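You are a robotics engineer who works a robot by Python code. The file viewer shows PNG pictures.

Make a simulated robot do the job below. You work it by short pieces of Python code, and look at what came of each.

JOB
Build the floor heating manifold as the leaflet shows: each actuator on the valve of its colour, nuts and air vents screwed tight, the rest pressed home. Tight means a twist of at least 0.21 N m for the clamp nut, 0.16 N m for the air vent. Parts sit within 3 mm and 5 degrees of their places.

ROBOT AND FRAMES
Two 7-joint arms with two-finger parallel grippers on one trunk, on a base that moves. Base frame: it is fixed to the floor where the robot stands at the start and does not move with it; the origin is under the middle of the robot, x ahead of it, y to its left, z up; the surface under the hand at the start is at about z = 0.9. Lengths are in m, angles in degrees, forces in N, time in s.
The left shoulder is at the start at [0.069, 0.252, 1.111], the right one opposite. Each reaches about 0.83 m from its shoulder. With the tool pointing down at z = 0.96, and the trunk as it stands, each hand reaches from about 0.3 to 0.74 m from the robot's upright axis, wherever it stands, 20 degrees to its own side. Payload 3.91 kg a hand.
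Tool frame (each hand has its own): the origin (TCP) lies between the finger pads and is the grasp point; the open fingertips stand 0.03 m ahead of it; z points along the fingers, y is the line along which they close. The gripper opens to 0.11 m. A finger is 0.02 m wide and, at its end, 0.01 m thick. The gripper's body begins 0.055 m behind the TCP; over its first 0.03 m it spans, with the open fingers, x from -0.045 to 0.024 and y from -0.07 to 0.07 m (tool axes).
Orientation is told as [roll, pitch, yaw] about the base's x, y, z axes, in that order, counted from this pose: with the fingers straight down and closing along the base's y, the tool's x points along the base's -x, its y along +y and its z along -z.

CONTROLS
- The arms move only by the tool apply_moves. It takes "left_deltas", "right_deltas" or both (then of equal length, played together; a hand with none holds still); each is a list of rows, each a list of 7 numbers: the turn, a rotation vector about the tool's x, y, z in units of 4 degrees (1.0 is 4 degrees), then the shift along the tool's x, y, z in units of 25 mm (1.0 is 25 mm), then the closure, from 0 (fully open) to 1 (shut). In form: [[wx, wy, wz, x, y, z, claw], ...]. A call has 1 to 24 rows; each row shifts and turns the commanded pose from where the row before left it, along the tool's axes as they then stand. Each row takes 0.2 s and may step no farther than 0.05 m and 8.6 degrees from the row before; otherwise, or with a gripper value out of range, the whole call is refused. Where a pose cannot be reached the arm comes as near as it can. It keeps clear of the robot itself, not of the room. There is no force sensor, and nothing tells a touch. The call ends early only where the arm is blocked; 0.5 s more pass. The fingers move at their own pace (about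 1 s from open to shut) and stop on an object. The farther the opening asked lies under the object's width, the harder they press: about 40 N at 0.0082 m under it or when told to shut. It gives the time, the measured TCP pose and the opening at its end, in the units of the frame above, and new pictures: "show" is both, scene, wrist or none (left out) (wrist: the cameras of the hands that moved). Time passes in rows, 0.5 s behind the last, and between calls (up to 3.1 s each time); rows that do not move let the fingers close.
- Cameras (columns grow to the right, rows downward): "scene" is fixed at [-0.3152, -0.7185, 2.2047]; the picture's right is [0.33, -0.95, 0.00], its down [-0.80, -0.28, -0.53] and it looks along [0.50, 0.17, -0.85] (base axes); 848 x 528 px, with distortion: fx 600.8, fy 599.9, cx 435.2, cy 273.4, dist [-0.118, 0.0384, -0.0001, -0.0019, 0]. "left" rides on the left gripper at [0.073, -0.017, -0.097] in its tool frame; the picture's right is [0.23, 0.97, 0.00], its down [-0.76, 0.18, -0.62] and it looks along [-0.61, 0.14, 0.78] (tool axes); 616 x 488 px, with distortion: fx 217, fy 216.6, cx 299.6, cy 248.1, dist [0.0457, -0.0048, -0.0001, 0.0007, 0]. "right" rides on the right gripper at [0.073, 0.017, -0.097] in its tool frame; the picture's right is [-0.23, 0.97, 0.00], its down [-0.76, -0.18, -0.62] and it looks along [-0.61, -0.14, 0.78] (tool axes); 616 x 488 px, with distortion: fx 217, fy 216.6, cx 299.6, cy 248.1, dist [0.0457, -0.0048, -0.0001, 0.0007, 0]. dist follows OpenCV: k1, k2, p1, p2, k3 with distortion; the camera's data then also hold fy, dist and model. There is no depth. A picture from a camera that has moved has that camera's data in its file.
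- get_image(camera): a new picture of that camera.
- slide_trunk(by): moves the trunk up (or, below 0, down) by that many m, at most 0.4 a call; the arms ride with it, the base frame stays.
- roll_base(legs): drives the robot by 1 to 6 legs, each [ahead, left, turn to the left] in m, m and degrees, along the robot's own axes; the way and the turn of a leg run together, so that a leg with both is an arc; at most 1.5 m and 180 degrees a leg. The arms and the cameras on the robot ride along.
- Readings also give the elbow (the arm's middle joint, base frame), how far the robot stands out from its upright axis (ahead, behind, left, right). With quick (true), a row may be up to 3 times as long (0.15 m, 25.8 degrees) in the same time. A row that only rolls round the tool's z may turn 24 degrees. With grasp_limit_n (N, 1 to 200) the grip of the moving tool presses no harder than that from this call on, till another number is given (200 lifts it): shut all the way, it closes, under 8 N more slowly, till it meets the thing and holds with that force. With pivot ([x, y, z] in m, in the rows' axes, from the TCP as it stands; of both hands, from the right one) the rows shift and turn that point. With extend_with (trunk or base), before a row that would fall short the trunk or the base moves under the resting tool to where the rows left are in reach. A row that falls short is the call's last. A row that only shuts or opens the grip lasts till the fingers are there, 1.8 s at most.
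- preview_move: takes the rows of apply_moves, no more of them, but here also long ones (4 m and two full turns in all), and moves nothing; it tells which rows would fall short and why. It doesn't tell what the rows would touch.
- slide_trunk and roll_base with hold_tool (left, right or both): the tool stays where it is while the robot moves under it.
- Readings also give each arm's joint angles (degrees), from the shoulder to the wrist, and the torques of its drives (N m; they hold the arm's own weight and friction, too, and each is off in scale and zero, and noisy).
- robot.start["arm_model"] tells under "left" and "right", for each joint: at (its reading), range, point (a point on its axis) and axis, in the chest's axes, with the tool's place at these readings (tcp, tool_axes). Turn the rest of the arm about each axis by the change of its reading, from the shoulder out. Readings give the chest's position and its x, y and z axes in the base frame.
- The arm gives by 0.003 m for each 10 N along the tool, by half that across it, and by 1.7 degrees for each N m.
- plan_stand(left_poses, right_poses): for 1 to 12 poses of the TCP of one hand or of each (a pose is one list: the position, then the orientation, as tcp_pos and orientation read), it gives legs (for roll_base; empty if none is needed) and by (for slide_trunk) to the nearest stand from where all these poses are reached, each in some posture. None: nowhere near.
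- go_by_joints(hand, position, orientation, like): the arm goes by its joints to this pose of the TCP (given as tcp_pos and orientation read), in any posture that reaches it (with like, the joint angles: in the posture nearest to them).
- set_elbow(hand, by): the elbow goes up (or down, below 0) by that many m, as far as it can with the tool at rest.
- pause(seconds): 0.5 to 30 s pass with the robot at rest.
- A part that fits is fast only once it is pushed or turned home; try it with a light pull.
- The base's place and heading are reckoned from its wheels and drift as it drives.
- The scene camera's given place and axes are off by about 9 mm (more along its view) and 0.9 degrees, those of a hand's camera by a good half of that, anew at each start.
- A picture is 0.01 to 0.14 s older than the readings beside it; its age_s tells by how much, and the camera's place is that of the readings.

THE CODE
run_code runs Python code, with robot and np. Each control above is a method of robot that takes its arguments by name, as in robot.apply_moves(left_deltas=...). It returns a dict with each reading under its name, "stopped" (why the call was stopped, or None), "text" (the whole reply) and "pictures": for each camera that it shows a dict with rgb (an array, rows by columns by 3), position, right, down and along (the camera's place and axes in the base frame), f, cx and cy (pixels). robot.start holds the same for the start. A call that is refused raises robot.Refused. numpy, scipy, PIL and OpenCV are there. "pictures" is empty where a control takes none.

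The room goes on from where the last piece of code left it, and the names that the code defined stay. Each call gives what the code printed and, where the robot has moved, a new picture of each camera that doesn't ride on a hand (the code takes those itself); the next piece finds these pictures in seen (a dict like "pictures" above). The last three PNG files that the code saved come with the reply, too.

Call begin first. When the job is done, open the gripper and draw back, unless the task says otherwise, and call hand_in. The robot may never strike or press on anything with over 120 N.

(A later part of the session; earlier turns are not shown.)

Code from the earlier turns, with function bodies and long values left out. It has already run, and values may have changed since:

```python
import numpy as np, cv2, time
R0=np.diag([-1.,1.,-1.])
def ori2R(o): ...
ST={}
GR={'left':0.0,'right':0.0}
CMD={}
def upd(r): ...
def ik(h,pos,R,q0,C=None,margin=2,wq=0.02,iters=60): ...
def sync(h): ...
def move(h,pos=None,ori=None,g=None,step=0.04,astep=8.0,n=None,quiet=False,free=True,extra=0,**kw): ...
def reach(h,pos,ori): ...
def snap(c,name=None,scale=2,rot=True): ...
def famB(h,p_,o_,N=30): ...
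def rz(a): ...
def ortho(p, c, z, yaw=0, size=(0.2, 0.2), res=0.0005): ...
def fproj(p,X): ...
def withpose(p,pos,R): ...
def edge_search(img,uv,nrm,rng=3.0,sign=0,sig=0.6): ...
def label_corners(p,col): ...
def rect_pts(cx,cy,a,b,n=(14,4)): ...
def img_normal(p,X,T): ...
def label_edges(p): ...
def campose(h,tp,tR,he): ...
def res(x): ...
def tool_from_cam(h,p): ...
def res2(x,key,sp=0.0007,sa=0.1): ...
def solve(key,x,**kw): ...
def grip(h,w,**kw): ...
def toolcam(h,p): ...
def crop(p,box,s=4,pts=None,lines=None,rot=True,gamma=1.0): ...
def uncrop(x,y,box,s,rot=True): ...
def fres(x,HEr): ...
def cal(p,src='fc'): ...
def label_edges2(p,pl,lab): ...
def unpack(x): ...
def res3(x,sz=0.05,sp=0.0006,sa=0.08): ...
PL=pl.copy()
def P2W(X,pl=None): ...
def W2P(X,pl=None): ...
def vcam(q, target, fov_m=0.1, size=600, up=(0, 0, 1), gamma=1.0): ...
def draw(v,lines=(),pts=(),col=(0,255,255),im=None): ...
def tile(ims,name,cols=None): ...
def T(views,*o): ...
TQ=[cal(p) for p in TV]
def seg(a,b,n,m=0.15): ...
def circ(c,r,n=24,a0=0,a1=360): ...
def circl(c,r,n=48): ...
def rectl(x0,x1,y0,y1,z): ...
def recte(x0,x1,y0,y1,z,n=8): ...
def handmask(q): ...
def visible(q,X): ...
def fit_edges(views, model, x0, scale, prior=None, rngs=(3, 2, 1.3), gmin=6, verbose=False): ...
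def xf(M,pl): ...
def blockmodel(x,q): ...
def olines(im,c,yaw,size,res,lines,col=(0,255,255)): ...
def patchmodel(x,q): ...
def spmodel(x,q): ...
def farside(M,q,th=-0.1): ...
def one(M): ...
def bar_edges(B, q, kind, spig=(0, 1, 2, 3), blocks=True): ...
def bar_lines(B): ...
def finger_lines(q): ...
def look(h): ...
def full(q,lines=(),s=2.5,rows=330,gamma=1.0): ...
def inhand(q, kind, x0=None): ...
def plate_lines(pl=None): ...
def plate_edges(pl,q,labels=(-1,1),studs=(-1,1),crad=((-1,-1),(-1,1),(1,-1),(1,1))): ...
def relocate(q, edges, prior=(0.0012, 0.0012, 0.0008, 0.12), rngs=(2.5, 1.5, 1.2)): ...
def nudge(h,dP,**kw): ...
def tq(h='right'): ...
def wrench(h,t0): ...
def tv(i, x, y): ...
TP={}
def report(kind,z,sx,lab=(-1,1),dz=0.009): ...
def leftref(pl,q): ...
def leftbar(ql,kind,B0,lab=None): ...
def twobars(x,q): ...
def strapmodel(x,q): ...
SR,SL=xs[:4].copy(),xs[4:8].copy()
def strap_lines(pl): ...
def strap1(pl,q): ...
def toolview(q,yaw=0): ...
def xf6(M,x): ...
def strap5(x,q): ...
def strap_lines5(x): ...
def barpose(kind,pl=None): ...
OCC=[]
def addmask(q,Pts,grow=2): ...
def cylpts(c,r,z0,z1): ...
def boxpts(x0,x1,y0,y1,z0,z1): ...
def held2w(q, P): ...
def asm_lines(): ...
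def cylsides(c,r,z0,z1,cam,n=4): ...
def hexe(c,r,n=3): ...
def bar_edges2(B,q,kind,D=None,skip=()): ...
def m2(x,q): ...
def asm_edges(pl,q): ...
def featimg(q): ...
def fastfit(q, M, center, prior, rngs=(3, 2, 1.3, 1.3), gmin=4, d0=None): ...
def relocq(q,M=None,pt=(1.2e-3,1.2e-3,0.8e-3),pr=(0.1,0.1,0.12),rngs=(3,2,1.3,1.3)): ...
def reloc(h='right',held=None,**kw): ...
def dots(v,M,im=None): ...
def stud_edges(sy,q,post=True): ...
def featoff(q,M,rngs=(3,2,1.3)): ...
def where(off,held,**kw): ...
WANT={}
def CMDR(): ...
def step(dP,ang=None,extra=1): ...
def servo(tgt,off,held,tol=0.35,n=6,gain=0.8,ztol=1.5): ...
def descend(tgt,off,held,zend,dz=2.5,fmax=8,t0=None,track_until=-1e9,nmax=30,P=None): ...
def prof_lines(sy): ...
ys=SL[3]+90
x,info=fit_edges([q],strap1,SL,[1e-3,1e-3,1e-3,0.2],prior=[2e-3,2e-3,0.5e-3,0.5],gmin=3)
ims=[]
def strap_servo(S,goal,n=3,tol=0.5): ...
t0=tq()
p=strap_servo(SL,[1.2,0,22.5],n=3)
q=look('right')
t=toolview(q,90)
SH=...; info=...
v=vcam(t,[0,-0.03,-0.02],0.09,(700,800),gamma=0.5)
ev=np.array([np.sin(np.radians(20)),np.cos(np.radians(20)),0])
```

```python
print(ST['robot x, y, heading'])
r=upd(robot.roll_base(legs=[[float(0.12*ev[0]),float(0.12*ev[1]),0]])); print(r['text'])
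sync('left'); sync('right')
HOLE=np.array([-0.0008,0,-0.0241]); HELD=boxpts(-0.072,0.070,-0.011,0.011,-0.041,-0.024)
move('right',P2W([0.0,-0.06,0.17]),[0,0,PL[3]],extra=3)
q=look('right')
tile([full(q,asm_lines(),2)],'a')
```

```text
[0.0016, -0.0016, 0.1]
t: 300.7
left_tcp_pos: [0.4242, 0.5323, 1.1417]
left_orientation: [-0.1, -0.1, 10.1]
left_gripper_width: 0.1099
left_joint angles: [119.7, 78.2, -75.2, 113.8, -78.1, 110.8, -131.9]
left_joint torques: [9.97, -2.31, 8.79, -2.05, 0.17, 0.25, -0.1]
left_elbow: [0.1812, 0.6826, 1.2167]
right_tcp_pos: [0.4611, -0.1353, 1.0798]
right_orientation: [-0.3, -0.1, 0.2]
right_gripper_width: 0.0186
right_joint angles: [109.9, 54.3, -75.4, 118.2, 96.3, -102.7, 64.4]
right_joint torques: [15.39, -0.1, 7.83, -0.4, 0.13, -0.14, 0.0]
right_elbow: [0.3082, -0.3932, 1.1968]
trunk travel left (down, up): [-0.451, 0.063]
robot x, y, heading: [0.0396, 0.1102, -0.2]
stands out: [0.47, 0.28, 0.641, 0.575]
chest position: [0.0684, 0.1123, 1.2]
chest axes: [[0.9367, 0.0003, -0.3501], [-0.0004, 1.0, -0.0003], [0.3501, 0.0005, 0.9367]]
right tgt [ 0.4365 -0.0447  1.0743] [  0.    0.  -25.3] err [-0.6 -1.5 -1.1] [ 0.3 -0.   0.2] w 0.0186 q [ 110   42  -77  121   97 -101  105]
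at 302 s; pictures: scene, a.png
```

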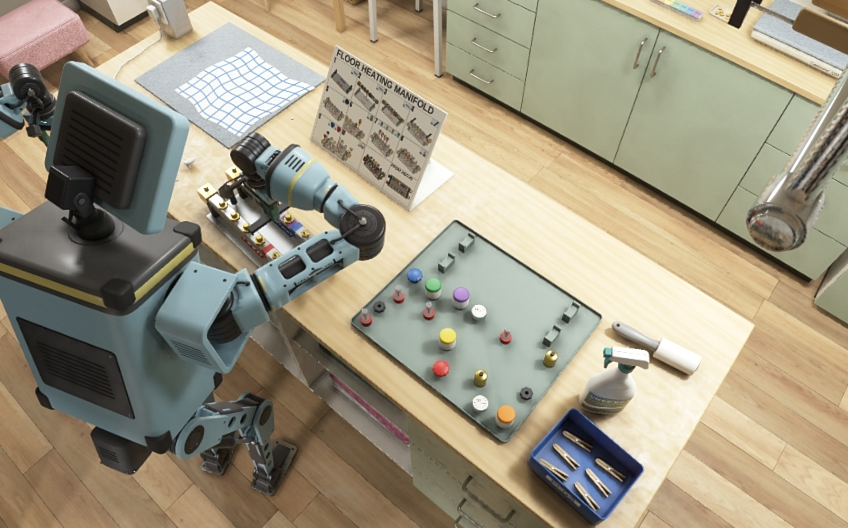

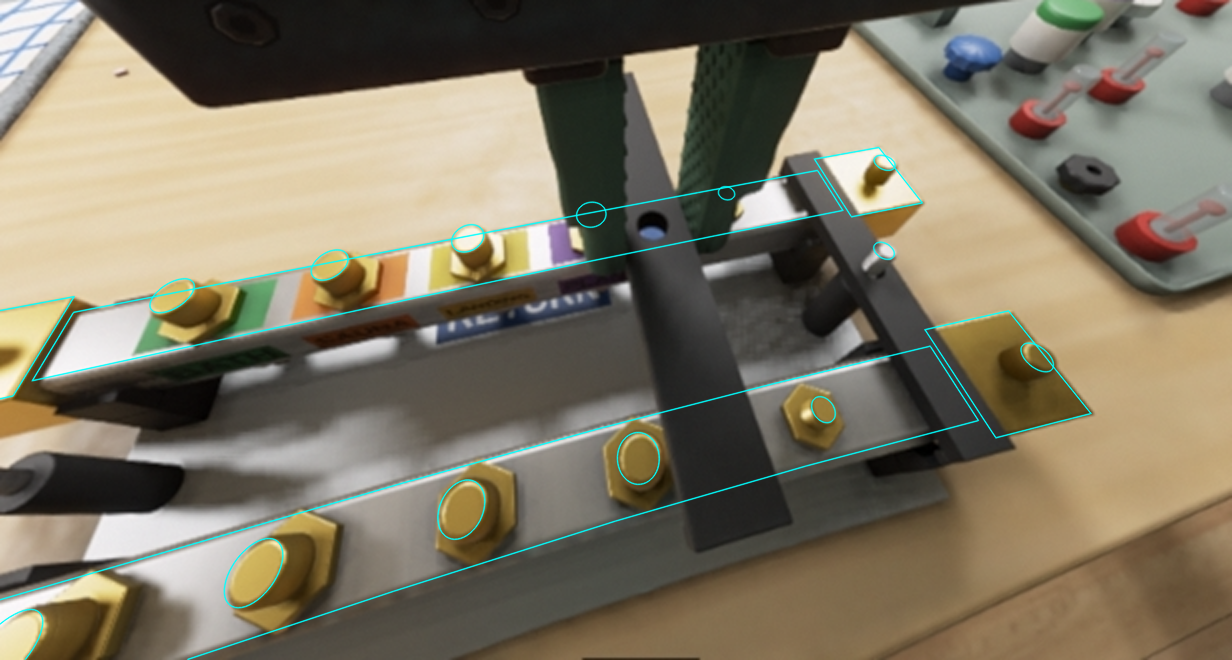

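```python
def refit_PL(qs):
    # average rigid correction over several views (x,y,z,yaw)
    global PL
    ds=[]
    for q in qs:
        for o in OCC: addmask(q,P2W(o),1)
        d,info=fastfit(q,asm_edges(PL,q),PL[:3],[4e-3,4e-3,1e-3,1e-3,1e-3,0.01],rngs=(5,3,2,1.3)); ds.append(d); print((d[:3]*1000).round(1),np.degrees(d[3:]).round(2),info['n'],info['med'])
    d=np.mean(ds,0); PL=PL+[d[0],d[1],0,np.degrees(d[5])]; print('PL',PL)
qs=[q]; addmask(q,held2w(q,HELD))
for pP in ([0,0.04,0.16],[0,0.14,0.15]):
    move('right',P2W(pP),extra=3); q=look('right'); addmask(q,held2w(q,HELD)); qs.append(q)
PL0=PL.copy(); refit_PL(qs)
WANT['R']=ori2R([0,0,PL[3]])
move('right',P2W([0.0008,0.165-0.027,0.135]),WANT['R'],extra=3)
q=reloc(held=HELD); so=featoff(q,stud_edges(1,q)); print(q['shift'],q['info'],W2P(q['tp'][0])*1000,so)
v=vcam(q,P2W([0,0.165,0.08]),0.05,(660,660),gamma=0.7)
tile([full(q,asm_lines(),2),dots(v,stud_edges(1,q))],'a')
```

```text
right tgt [0.4793 0.0457 1.0643] [  0.1   0.1 -25.2] err [ 0.2  2.7 -0.5] [-0.2  0.1 -0.1] w 0.0186 q [ 111   24  -80  105   93 -100  106]
right tgt [0.5221 0.1361 1.0543] [  0.1   0.  -25.2] err [ 1.2 -2.   0.1] [-0.2 -0.  -0.1] w 0.0186 q [111   8 -82  83  90 -98 101]
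[-0.5 -0.2  0.3] [-0.   -0.01  0.03] 258 0.37
[-0.  -1.5 -0.6] [-0.01 -0.01 -0.06] 286 0.34
[-0.6 -1.3  0.4] [-0.    0.01  0.  ] 254 0.36
PL [  0.4618   0.0086   0.9043 -25.3462]
right tgt [0.5216 0.1329 1.0393] [  0.    0.  -25.3] err [1.7 0.6 1.5] [-0.1 -0.   0. ] w 0.0186 q [110   8 -83  84  89 -97 101]
[-0.1 -0.6  0.9] {'n': 241, 'med': 0.34, 'sd': array([0.14, 0.14, 0.2 ])} [  1.8178 138.1312 136.7019] (array([-0.41,  0.3 ,  0.  ]), {'n': 31, 'med': 0.46, 'sd': array([0.22, 0.18, 0.  ])})
at 307 s; pictures: scene, a.png
```

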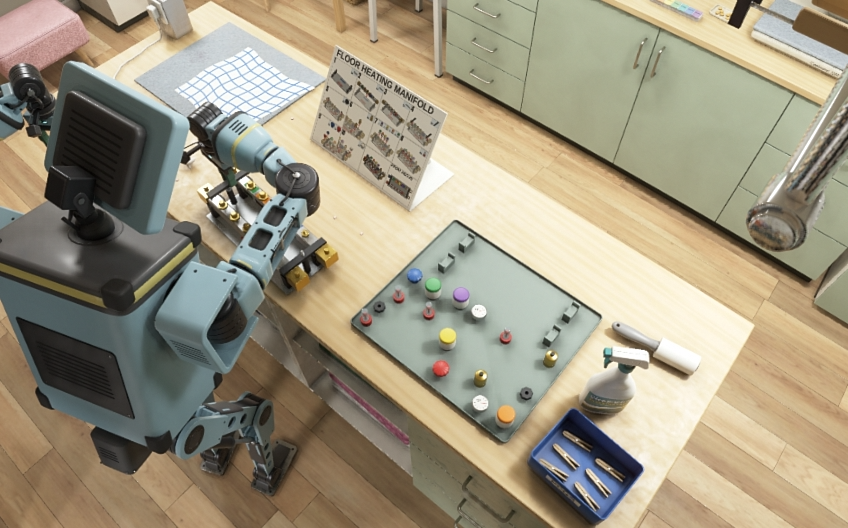

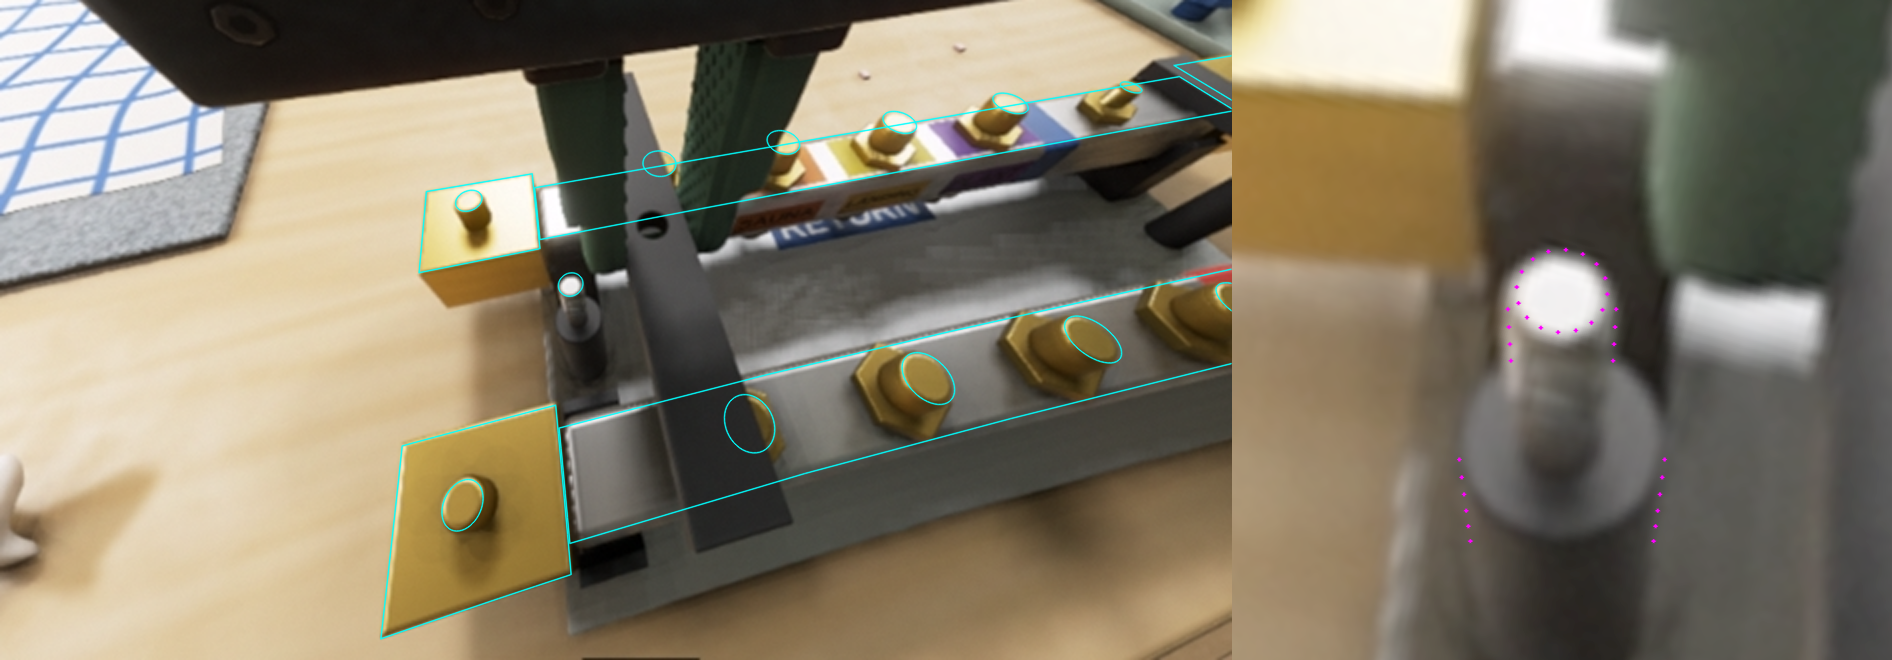

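```python
move('right',P2W([0.0003,0.1652,0.134]),extra=1)
tg=[-0.4,165.2,101]
q,P=servo(tg,HOLE,HELD,tol=0.45,n=5)
q,P,F,t0=descend(tg,HOLE,HELD,zend=86,dz=2.2,fmax=5,P=P)
if P[2]<88:
    q,P,F,t0=descend(tg,HOLE,HELD,zend=60,dz=3,fmax=10,t0=t0,track_until=74,P=P)
tile([full(q,[],2,gamma=0.8)],'a')
```

```text
right tgt [0.5328 0.1577 1.0383] [ -0.   -0.  -25.3] err [-0.1 -1.   0.5] [ 0.   0.  -0.1] w 0.0186 q [110   4 -83  78  88 -97 100]
 servo [ -0.4 163.7 111.4] ang [-0.03 -0.06  0.  ] [-0.7 -0.5  1.1] 238 0.33
 servo [ -0.8 165.4 101.4] ang [-0.02  0.02 -0.05] [-1.1  0.   1.4] 212 0.33
 down [ -0.8 165.5  99.1] cmdz 97.4 F [ 0.2 -0.  -0.6] ang [-0.02 -0.02 -0.04] 212 0.34
 down [ -0.7 165.5  97.4] cmdz 95.2 F [ 0.5  0.3 -0.4] ang [-0.04  0.04 -0.06] 211 0.33
 down [ -0.2 166.1  95.4] cmdz 93.0 F [ 0.6  1.6 -0.3] ang [-0.    0.08 -0.06] 207 0.37
 down [ -0.2 165.1  93.1] cmdz 90.8 F [ 1.  -0.5 -0.8] ang [ 0.06  0.05 -0.04] 204 0.36
 down [ -0.2 165.1  90.9] cmdz 88.6 F [ 0.3 -0.1 -0.4] ang [ 0.02  0.09 -0.07] 202 0.37
 down [ -0.3 165.2  88.5] cmdz 86.4 F [0.4 0.8 0.2] ang [-0.01  0.02 -0.05] 203 0.38
 down [ -1.2 165.5  84.8] cmdz 84.2 F [ 1.2  1.4 -0.8] ang [ 0.01 -0.04 -0.03] 211 0.43
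 down [ -1.1 165.   82.7] cmdz 81.2 F [ 0.6 -1.7 -1. ] ang [ 0.17  0.   -0.  ] 207 0.39
 down [ -0.7 165.1  79.1] cmdz 78.2 F [ 0.9  1.4 -0.1] ang [ 0.04  0.02 -0.08] 201 0.4
 down [ -0.5 165.1  75.7] cmdz 75.2 F [0.2 0.8 0.2] ang [ 0.04  0.01 -0.06] 197 0.41
 down [ -0.6 165.1  72.4] cmdz 72.2 F [-0.4 -0.2  0.4] ang [ 0.04  0.06 -0.07] 187 0.41
 down [ -1.  165.6  71.7] cmdz 69.2 F [-0.9  2.  -3.2] ang [ 0.03 -0.08 -0.09] 186 0.42
 down [ -1.  164.7  71. ] cmdz 66.2 F [ 0.5 -0.4 -7.8] ang [ 0.25 -0.21  0.03] 177 0.46
 down [ -1.  164.4  70.4] cmdz 63.2 F [  2.7   2.4 -14.3] ang [ 0.15 -0.21  0.07] 174 0.43
at 316 s; pictures: scene, a.png
```

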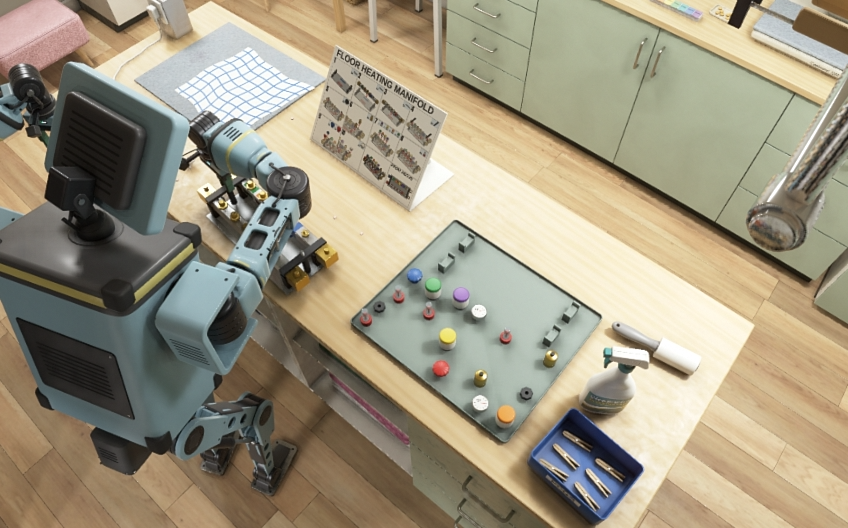

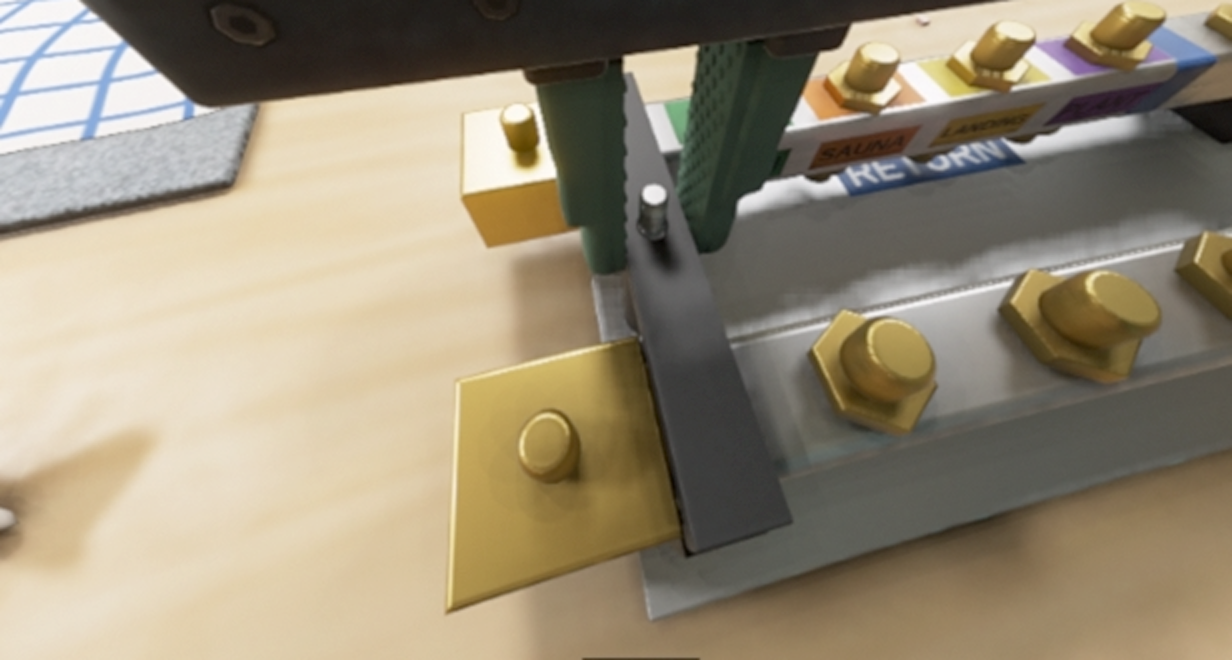

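```python
step([0,0,7]); print(wrench('right',t0))
print(grip('right',0.034))
move('right',CMD['right'][0]+[0,0,0.07],step=0.02)
OCC.append(boxpts(-0.071,0.071,0.154,0.176,0.055,0.072))
GR['right']=0.0
move('right',[0.44,-0.15,1.07],[0,0,-10])
NQ=[]
c=TP['nutL']+[0.002,0,0]
for d,o in (([0.0,0,0],-20),([0,0,0],70),([0.03,0.03,0],25),([0,0.0,0],130)):
    p_=np.r_[c[:2],1.02]+d
    if not NQ: move('right',p_+[0,0,0.04],[0,0,o])
    move('right',p_,[0,0,o],extra=3); NQ.append(look('right'))
VA=[vcam(q,c,0.06,(460,460),gamma=0.5) for q in NQ+[TQ[0],TQ[4],TQ[11],TQ[-1]]]
tile([v['rgb'] for v in VA],'a',4)
```

```text
[-0.11  1.03  0.34 -0.28  0.1  -0.02]
0.0337
right tgt [0.5342 0.1576 1.0686] [ -0.   -0.  -25.3] err [-2.   0.3  1.2] [0.2 0.1 0.1] w 0.0337 q [113   3 -82  77  91 -99 100]
right tgt [ 0.44 -0.15  1.07] [  0.   0. -10.] err [-0.4  0.4  2.7] [ 0.3 -0.1 -0.1] w 0.1094 q [ 109   59  -75  123   97 -102   75]
right tgt [ 0.3434 -0.3602  1.06  ] [  0.   0. -20.] err [-0.3 -0.5 -3.2] [-0.1  0.3 -0.1] w 0.1094 q [104 100 -73 126  97 -98  47]
right tgt [ 0.3434 -0.3602  1.02  ] [  0.   0. -20.] err [ 1.3 -0.5 -0.6] [ 0.1 -0.1  0. ] w 0.1094 q [101 101 -77 127  93 -91  47]
right tgt [ 0.3434 -0.3602  1.02  ] [ 0.  0. 70.] err [-1.3 -0.8  0.1] [ 0.1  0.2 -0. ] w 0.1094 q [102 101 -80 127  93 -91 -44]
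right tgt [ 0.3734 -0.3302  1.02  ] [ 0.  0. 25.] err [ 0.4 -0.6  0.8] [-0.   0.1 -0.1] w 0.1094 q [100  93 -76 126  92 -92   8]
right tgt [ 0.3434 -0.3602  1.02  ] [  0.   0. 130.] err [0.6 0.7 0.2] [ 0.1  0.1 -0.1] w 0.1094 q [  99  101  -75  127   94  -91 -103]
at 332 s; pictures: scene, a.png
```

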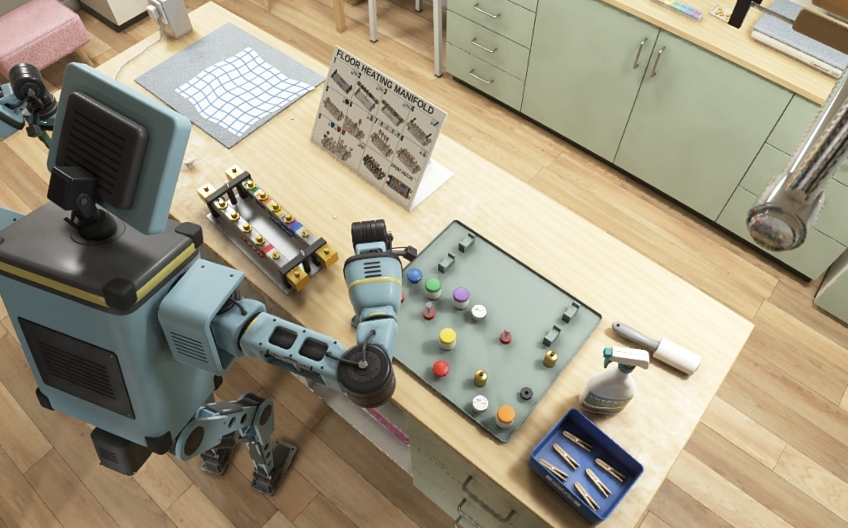

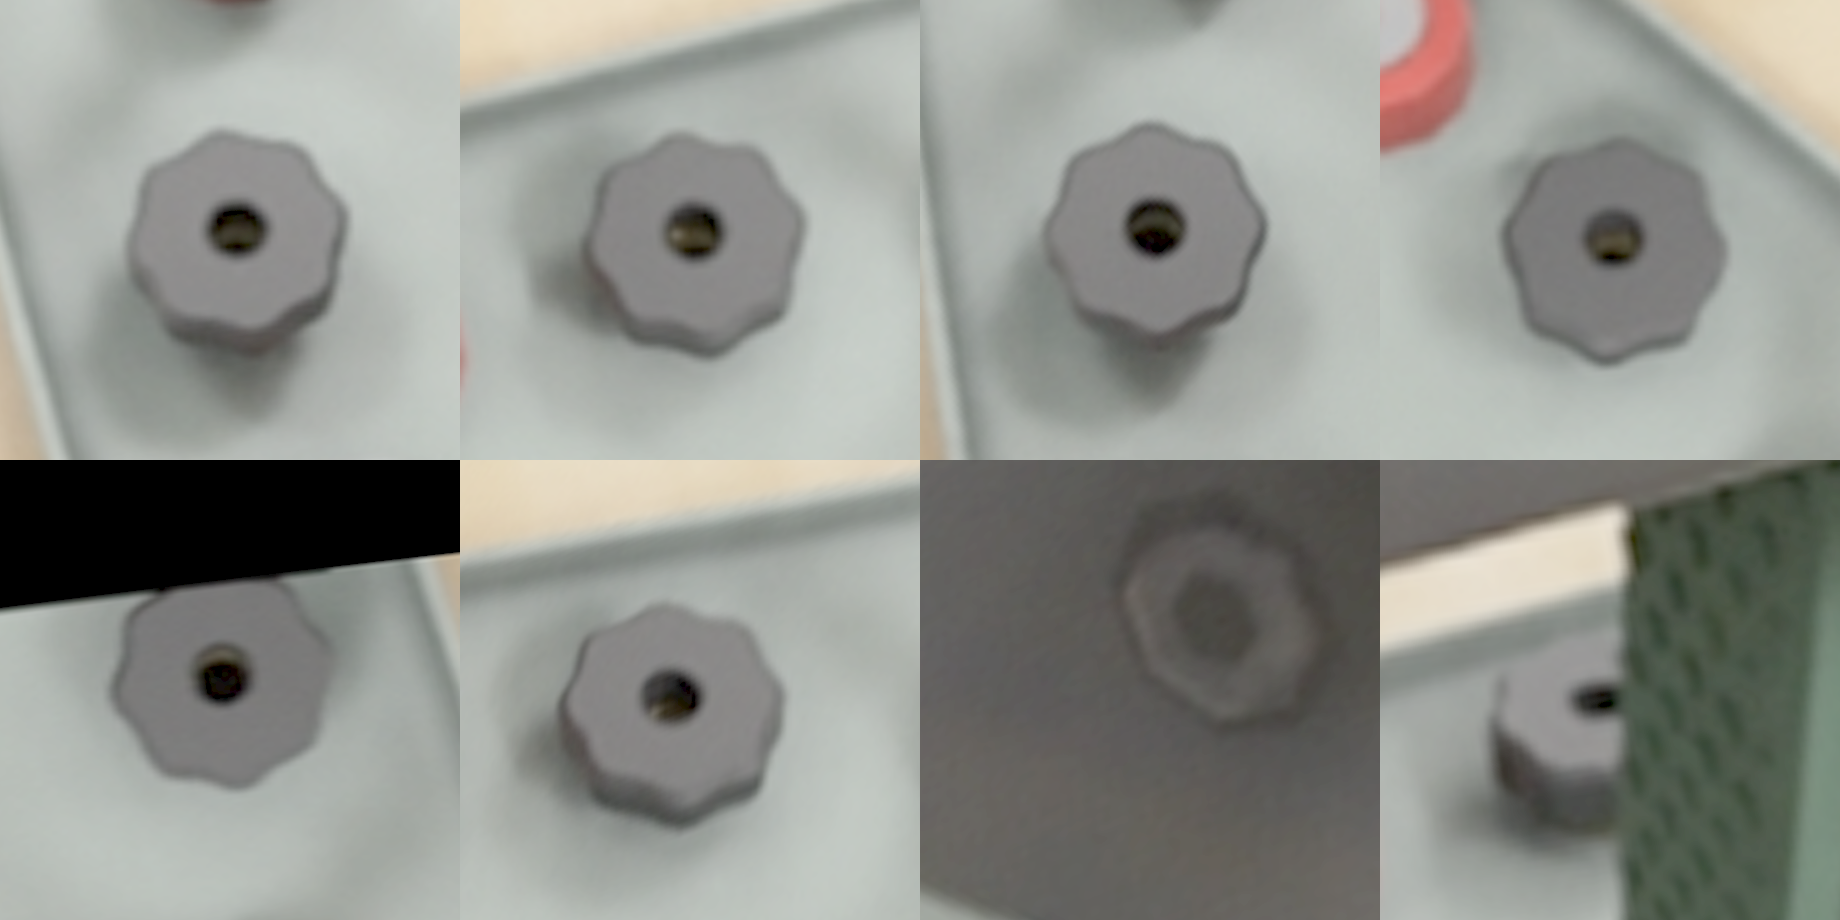

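```python
def nut_edges(x,q,r0=0.0134,a=0.0007,rh=0.004):
    th=np.radians(np.arange(48)*7.5); ph=np.radians(x[3]); r=r0+a*np.cos(8*th); dr=-8*a*np.sin(8*th)
    c,s=np.cos(th+ph),np.sin(th+ph); Tn=np.c_[dr*c-r*s,dr*s+r*c,0*c]; Tn/=np.linalg.norm(Tn,axis=1,keepdims=True)
    M=np.c_[x[0]+r*c,x[1]+r*s,np.full(48,x[2]),Tn]
    d=np.array(x[:2])-q['position'][:2]; d/=np.linalg.norm(d)
    return np.r_[np.c_[M,(c*d[0]+s*d[1])>-0.3],one(circ(x[:3],rh,16))]
def fit_nut(qs,c,ph0=None,zs=2e-3):
    x,info=fit_edges(qs,lambda x,q:one(circ(x,0.004,16)),c,[1e-3]*3,prior=[4e-3,4e-3,zs],rngs=(3,2,1.3))
    best=None
    for ph in ([0,15,30] if ph0 is None else [ph0]):
        y,info=fit_edges(qs,nut_edges,np.r_[x,ph],[1e-3]*3+[1],prior=[2e-3,2e-3,zs,30],rngs=(2.5,1.5,1.2))
        if best is None or info['med']<best[1]['med']: best=(y,info)
    return best
xn,info=fit_nut(NQ,c); print(xn,info)
y,info=fit_edges(NQ,lambda x,q:nut_edges(x[:4],q,*x[4:]),np.r_[xn,0.0134,0.0007,0.004],[1e-3]*3+[1]+[1e-3]*3,rngs=(1.5,1.2)); print(y*[1,1,1,1,1e3,1e3,1e3],info)
ims=[olines(ortho(q,xn,xn[2],0,(0.15,0.15),0.00025)[0],xn,0,None,0.00025,[nut_edges(xn,q)[:48,:3]]) for q in NQ[:3]]
tile(ims,'a')
```

```text
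[ 0.3436 -0.3609  0.922  16.7645] {'n': 171, 'med': 0.41}
[ 0.3435 -0.361   0.9204 15.3109 14.2856  0.5875  4.0231] {'n': 177, 'med': 0.32}
at 332 s; pictures: a.png
```

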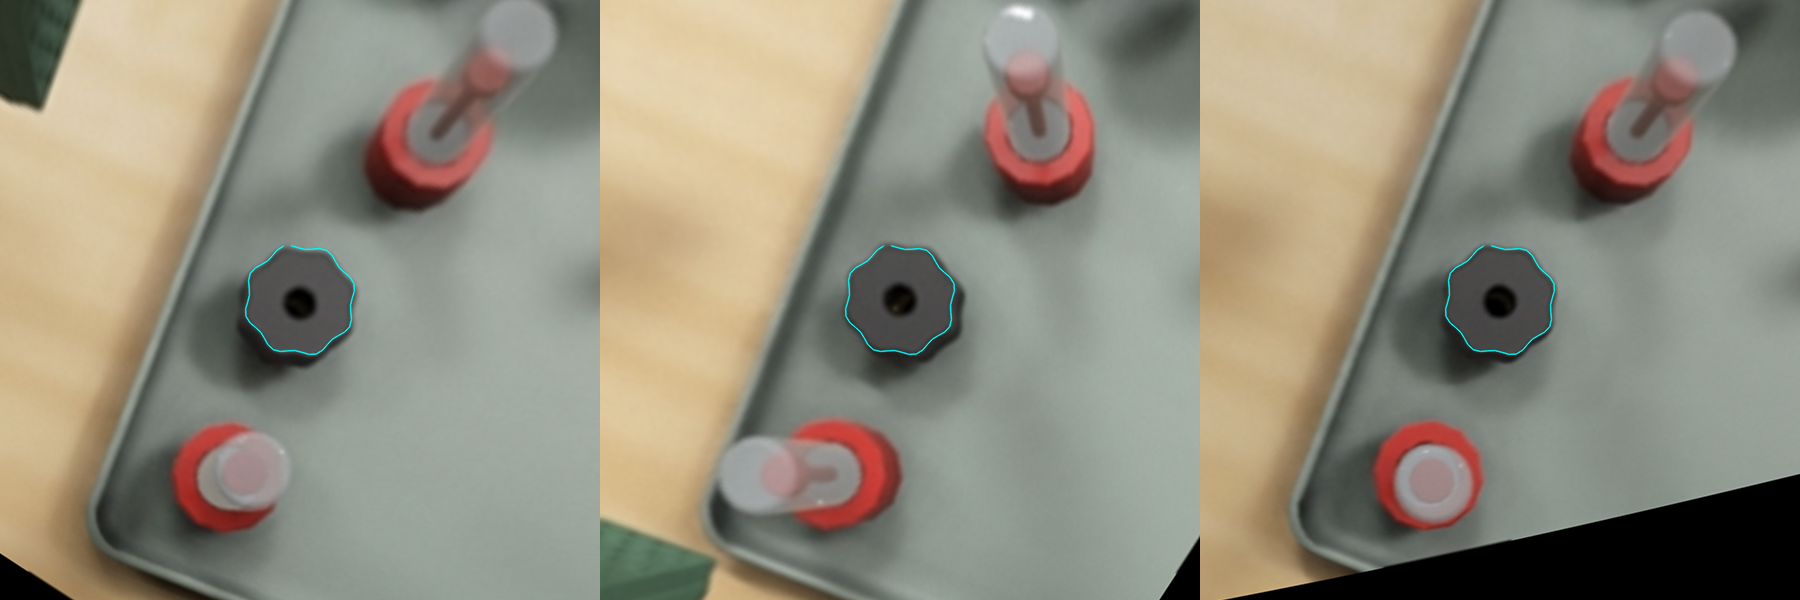

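```python
_ne=nut_edges
def nut_edges(x,q,r0=0.0142,a=0.0006,rh=0.004): return _ne(x,q,r0,a,rh)
def rel_hand(q,X):
    tp,tR=q['tp']; return (np.array(X)-tp)@(tR@R0)
def pick_servo(fit,ztop,zrel,n=4,tol=0.45,goal=(0,0)):
    # bring the TCP to zrel (mm) above the part's top, centred
    for i in range(n):
        q=look('right'); X,info=fit(q); r=rel_hand(q,X[:3])*1000
        print(' part in hand frame',r.round(1),X.round(4),info.get('n'),info.get('med'))
        e=np.array([r[0]-goal[0],r[1]-goal[1],r[2]+zrel])
        if np.hypot(e[0],e[1])<tol and abs(e[2])<1.0 or i==n-1: break
        k=np.where(np.abs(e)>2.5,1,0.8); tR=q['tp'][1]
        move('right',CMD['right'][0]+(tR@R0)@(e*k)/1000,step=0.012,extra=2,quiet=True,free=False)
    return q,X,r
XN=np.array([0.3435,-0.361,0.921,15.5])
def nutfit(q): 
    x,info=fit_edges([q],lambda x,q:one(circ(x,0.004,16)),XN[:3],[1e-3]*3,prior=[4e-3,4e-3,1e-4],rngs=(4,2))
    return fit_edges([q],nut_edges,np.r_[x,XN[3]],[1e-3]*3+[1],prior=[2e-3,2e-3,2e-4,5],rngs=(2.5,1.5,1.2))
grip('right',0.035)
move('right',[*XN[:2],0.99],[0,0,128],extra=1)
pick_servo(nutfit,XN[2],36,n=3); t0=tq()
q,X,r=pick_servo(nutfit,XN[2],21,n=4); print(wrench('right',t0))
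tile([full(q,finger_lines(q)+[nut_edges(X,q)[:48,:3]],2,gamma=0.7)],'a')
```

```text
right tgt [ 0.3435 -0.361   0.99  ] [  0.   0. 128.] err [-2.3  0.5  0.3] [0.1 0.1 0.1] w 0.0352 q [  96  101  -78  128   90  -85 -102]
 part in hand frame [ -1.5  -0.8 -69.1] [ 0.3439 -0.3618  0.921  16.5928] 44 0.17
 part in hand frame [ -1.    1.1 -36.6] [ 0.3441 -0.3626  0.921  15.826 ] 44 0.3
 part in hand frame [  0.2   0.8 -35.5] [ 0.3438 -0.3622  0.9209 16.0783] 44 0.25
 part in hand frame [  0.2   0.8 -35.5] [ 0.3438 -0.3622  0.9209 15.8409] 43 0.23
 part in hand frame [  0.7   0.3 -20.7] [ 0.3438 -0.3619  0.9209 14.8321] 37 0.33
 part in hand frame [  0.8  -0.8 -21.5] [ 0.3434 -0.3614  0.9209 15.4578] 37 0.32
 part in hand frame [ -0.2  -0.1 -21.2] [ 0.3438 -0.3622  0.9209 15.3493] 37 0.34
[-0.3  -1.18 -0.16  0.31 -0.05  0.07]
at 338 s; pictures: scene, a.png
```

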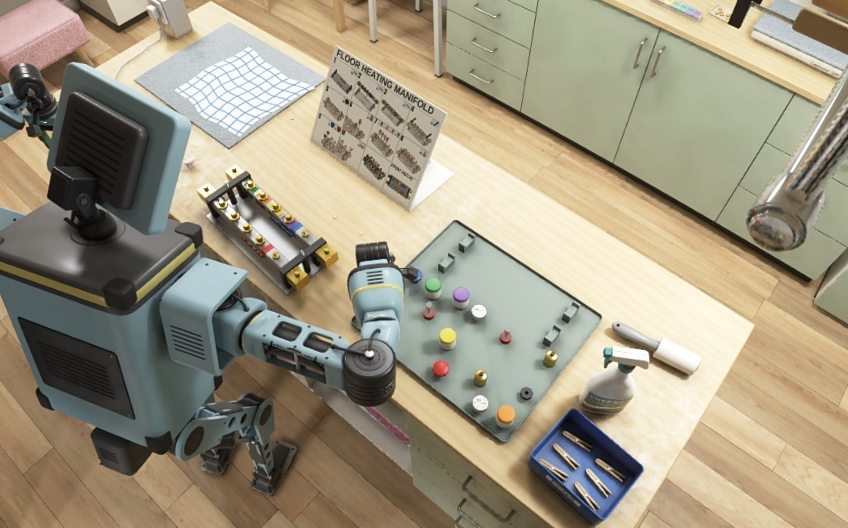

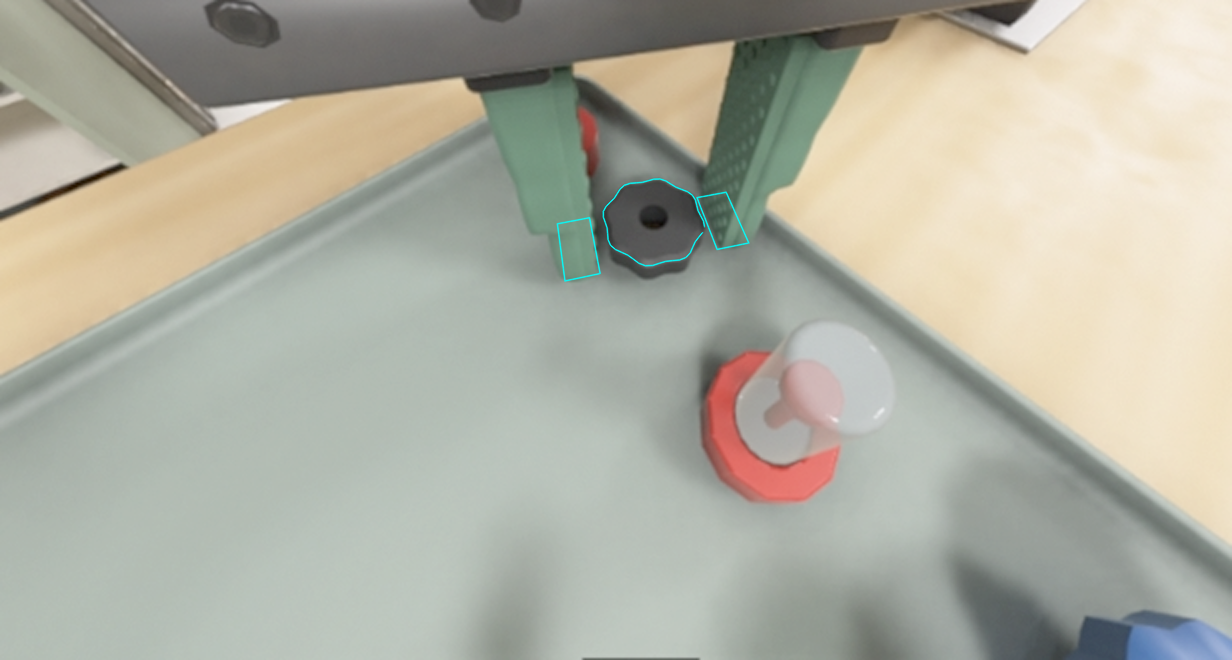

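```python
v=vcam(q,X[:3],0.045,(600,600),gamma=0.5)
ims=[dots(v,nut_edges(X,q))]
for q_ in (NQ[0],NQ[3]):
    v=vcam(q_,X[:3],0.045,(600,600),gamma=0.5); ims.append(dots(v,nut_edges(XN,q_)))
tile(ims,'a')
print(fit_edges(NQ+[TQ[0],TQ[4]][:0]+[q],lambda x,q:one(circ(x[:3],x[3],16)),np.r_[XN[:3],0.004],[1e-3]*4,rngs=(3,2,1.3)))
```

```text
(array([ 0.3436, -0.3611,  0.9204,  0.0041]), {'n': 80, 'med': 0.3})
at 338 s; pictures: a.png
```

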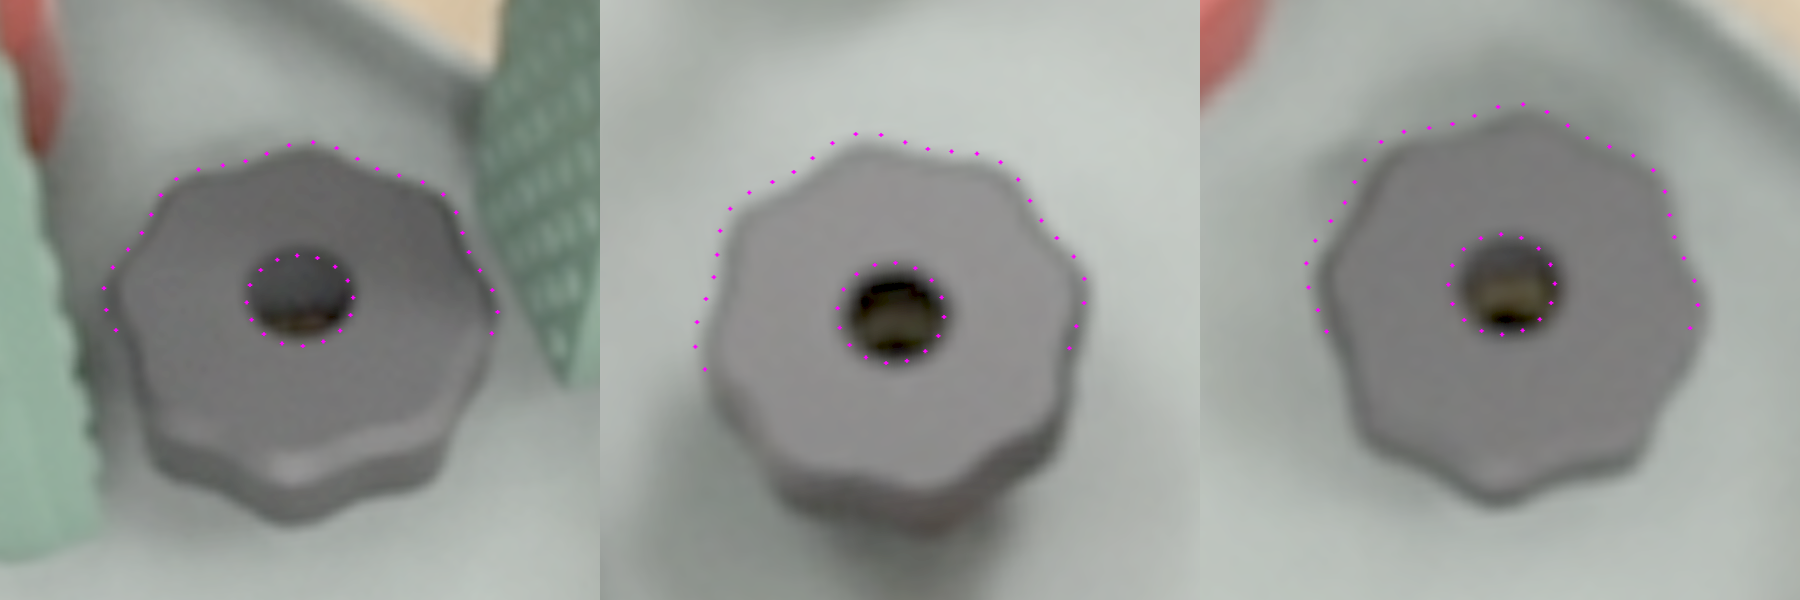

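```python
def nut_edges(x,q,r0=0.0142,a=0.0006,rh=0.004):
    M=_ne(x,q,r0,a,rh); M[:48,2]-=0.001; return M
print(grip('right',0,grasp_limit_n=25))
move('right',CMD['right'][0]+[0,0,0.07],step=0.015,extra=1)
q=look('right'); t=toolview(q,0)
xh,info=fit_edges([t],nut_edges,[0,0,-0.0212,22.5],[1e-3]*3+[1],prior=[2e-3,2e-3,2e-4,10],rngs=(3,2,1.2)); print(xh,info)
v=vcam(t,xh[:3],0.06,(600,600),gamma=0.5); im1=dots(v,nut_edges(xh,t))
NUT=xh[:3].copy(); HELD=cylpts((0,0),0.016,-0.04,-0.02)
move('right',[0.42,-0.25,1.07],[0,0,150])
YS=PL[3]+255
print(reach('right',P2W([0,0.165,0.15]),[0,0,180]))
move('right',P2W([0,0.05,0.165]),[0,0,180])
move('right',P2W([0,0.165,0.15]),[0,0,YS],extra=2)
WANT['R']=ori2R([0,0,YS])
q=reloc(held=HELD); print(q['shift'],q['info'],W2P(q['tp'][0])*1000)
tile([full(q,asm_lines(),2)[:600],im1],'a')
```

```text
0.0272
right tgt [ 0.3432 -0.3617  1.0117] [  0.  -0. 128.] err [ 0.2  0.8 -1.8] [0.1 0.1 0.1] w 0.0268 q [  95  101  -74  128   93  -88 -102]
[ 0.0003  0.     -0.0212 23.4295] {'n': 27, 'med': 0.17}
right tgt [ 0.42 -0.25  1.07] [  0.   0. 150.] err [-3.4  0.8 -1.3] [ 0.   0.  -0.2] w 0.0268 q [ 103   75  -67  124   96 -104 -101]
(True, 'every row is in reach')
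right tgt [0.4832 0.0538 1.0693] [  0.   0. 180.] err [-3.3 -0.6  0.4] [-0.1  0.  -0.2] w 0.0268 q [114  23 -81 104  95 -99 -98]
right tgt [0.5324 0.1577 1.0543] [   0.     0.  -130.3] err [ 3.2 -1.3  2.1] [-0.3  0.1  0. ] w 0.0268 q [ 112    3  -82   77   90  -98 -156]
[-0.1  0.3  1.1] {'n': 128, 'med': 0.31, 'sd': array([0.2 , 0.2 , 0.28])} [  1.7553 165.3383 152.4963]
at 346 s; pictures: scene, a.png
```

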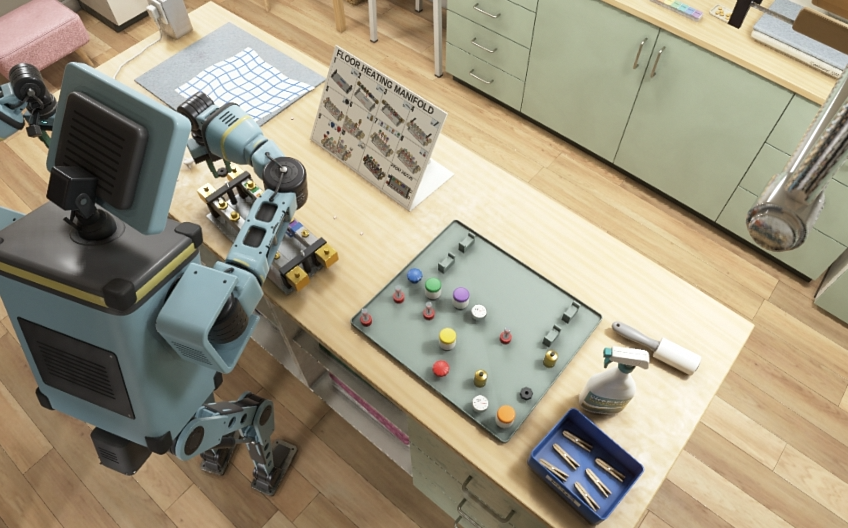

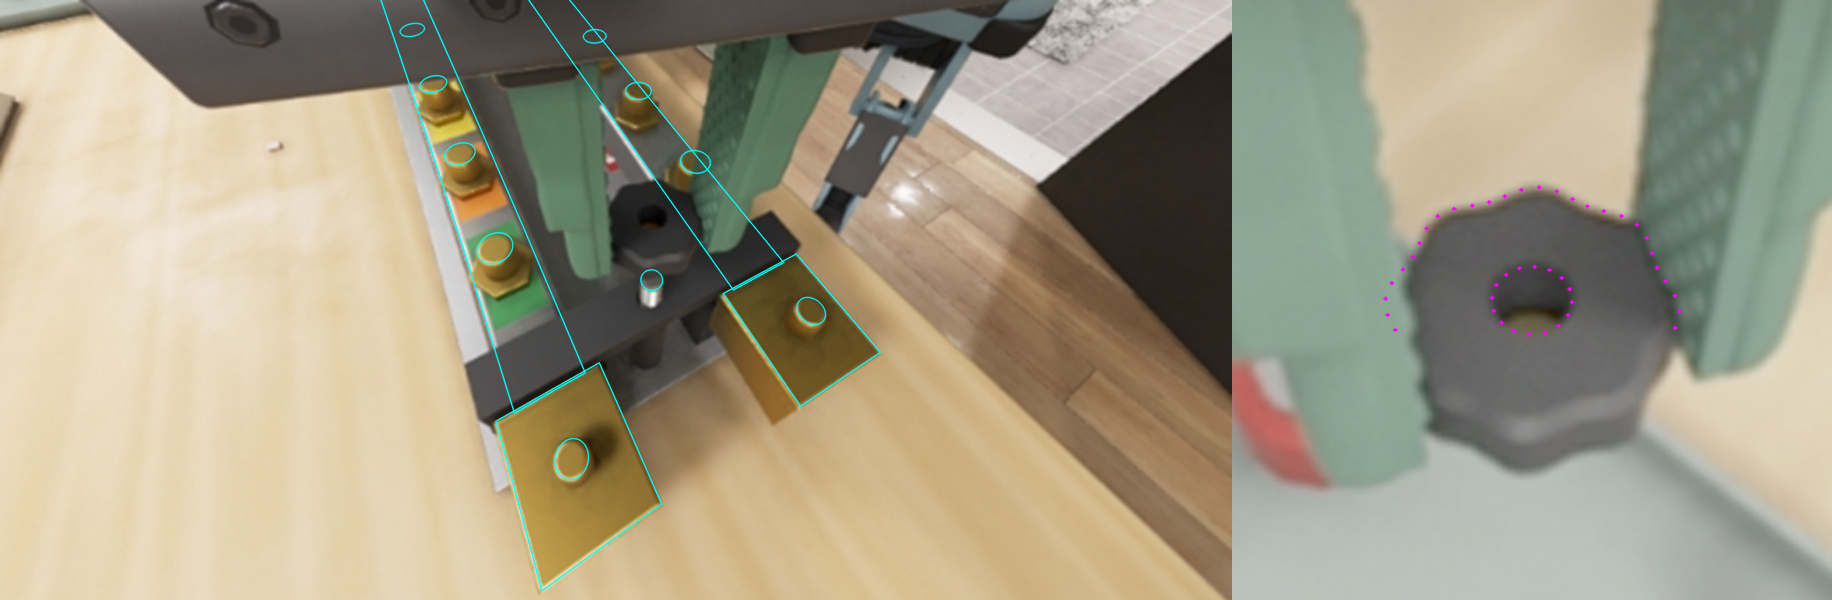

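```python
print(featoff(q,stud_edges(1,q,post=False)))
tg=[-0.3,165.1,109]
q,P=servo(tg,NUT,HELD,tol=0.4,n=5)
q,P,F,t0=descend(tg,NUT,HELD,zend=88,dz=1.5,fmax=5,P=P)
v=vcam(q,P2W([0,0.165,P[2]/1000-0.008]),0.06,(600,600),gamma=0.5)
tile([v['rgb']],'a')
```

```text
(array([ 0.38,  0.84, -0.  ]), {'n': 18, 'med': 0.24, 'sd': array([0.35, 0.28, 0.  ])})
 servo [  1.7 165.  131.4] ang [-0.28 -0.03 -0.09] [-0.1  0.4  1.1] 129 0.34
 servo [ -0.4 165.5 114.6] ang [-0.25 -0.   -0.06] [-0.   0.   0.5] 124 0.57
 servo [ -1.2 164.6 109.3] ang [ 0.16 -0.06 -0.19] [-0.2 -0.2  0.4] 109 0.32
 servo [ -0.5 165.7 108.5] ang [ 0.2  -0.06 -0.1 ] [-0.2  0.   0.7] 112 0.5
 servo [ -0.4 164.1 108.5] ang [ 0.21 -0.12 -0.07] [-0.7 -0.2  0.4] 111 0.54
 down [ -0.4 165.6 108.3] cmdz 107.5 F [ 1.1  0.4 -0.4] ang [ 0.2  -0.12 -0.08] 106 0.56
 down [ -0.5 165.8 107.1] cmdz 106.0 F [ 0.  -0.9 -0. ] ang [ 0.16 -0.07 -0.17] 106 0.44
 down [  0.2 164.9 105. ] cmdz 104.5 F [ 0.3 -1.2 -0.2] ang [ 0.17 -0.09 -0.09] 106 0.55
 down [  0.2 165.  103.9] cmdz 103.0 F [ 0.1  0.2 -0.9] ang [ 0.21 -0.06 -0.12] 105 0.44
 down [  0.3 165.1 102.4] cmdz 101.5 F [ 0.3 -0.3  0.3] ang [ 0.18 -0.09 -0.04] 102 0.57
 down [  0.1 164.9  99.8] cmdz 100.0 F [-0.1 -1.2 -0.6] ang [ 0.21 -0.08 -0.19] 94 0.33
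 down [  0.3 165.2  98.3] cmdz 98.5 F [-0.2 -1.7  0.1] ang [ 0.18 -0.05 -0.04] 100 0.55
 down [ -0.4 164.6  97.2] cmdz 97.0 F [-0.3 -1.6 -0.7] ang [ 0.24 -0.14 -0.09] 99 0.49
 down [ -0.5 165.1  95.1] cmdz 95.5 F [-1.1 -2.1  0.4] ang [ 0.17 -0.11 -0.16] 98 0.35
 down [ -0.1 165.1  93.4] cmdz 94.0 F [ 0.9 -2.7  0.2] ang [ 0.15 -0.12 -0.16] 94 0.36
 down [ -0.1 165.1  93.3] cmdz 92.5 F [-1.7 -3.2 -2.3] ang [ 0.22 -0.18 -0.18] 95 0.33
 down [ -0.1 165.1  93.2] cmdz 91.0 F [-2.5 -2.9 -3.8] ang [ 0.23 -0.18 -0.19] 94 0.36
 down [ -0.2 165.1  93.1] cmdz 89.5 F [-2.8  0.5 -8.1] ang [ 0.2  -0.26 -0.21] 95 0.31
at 357 s; pictures: scene, a.png
```

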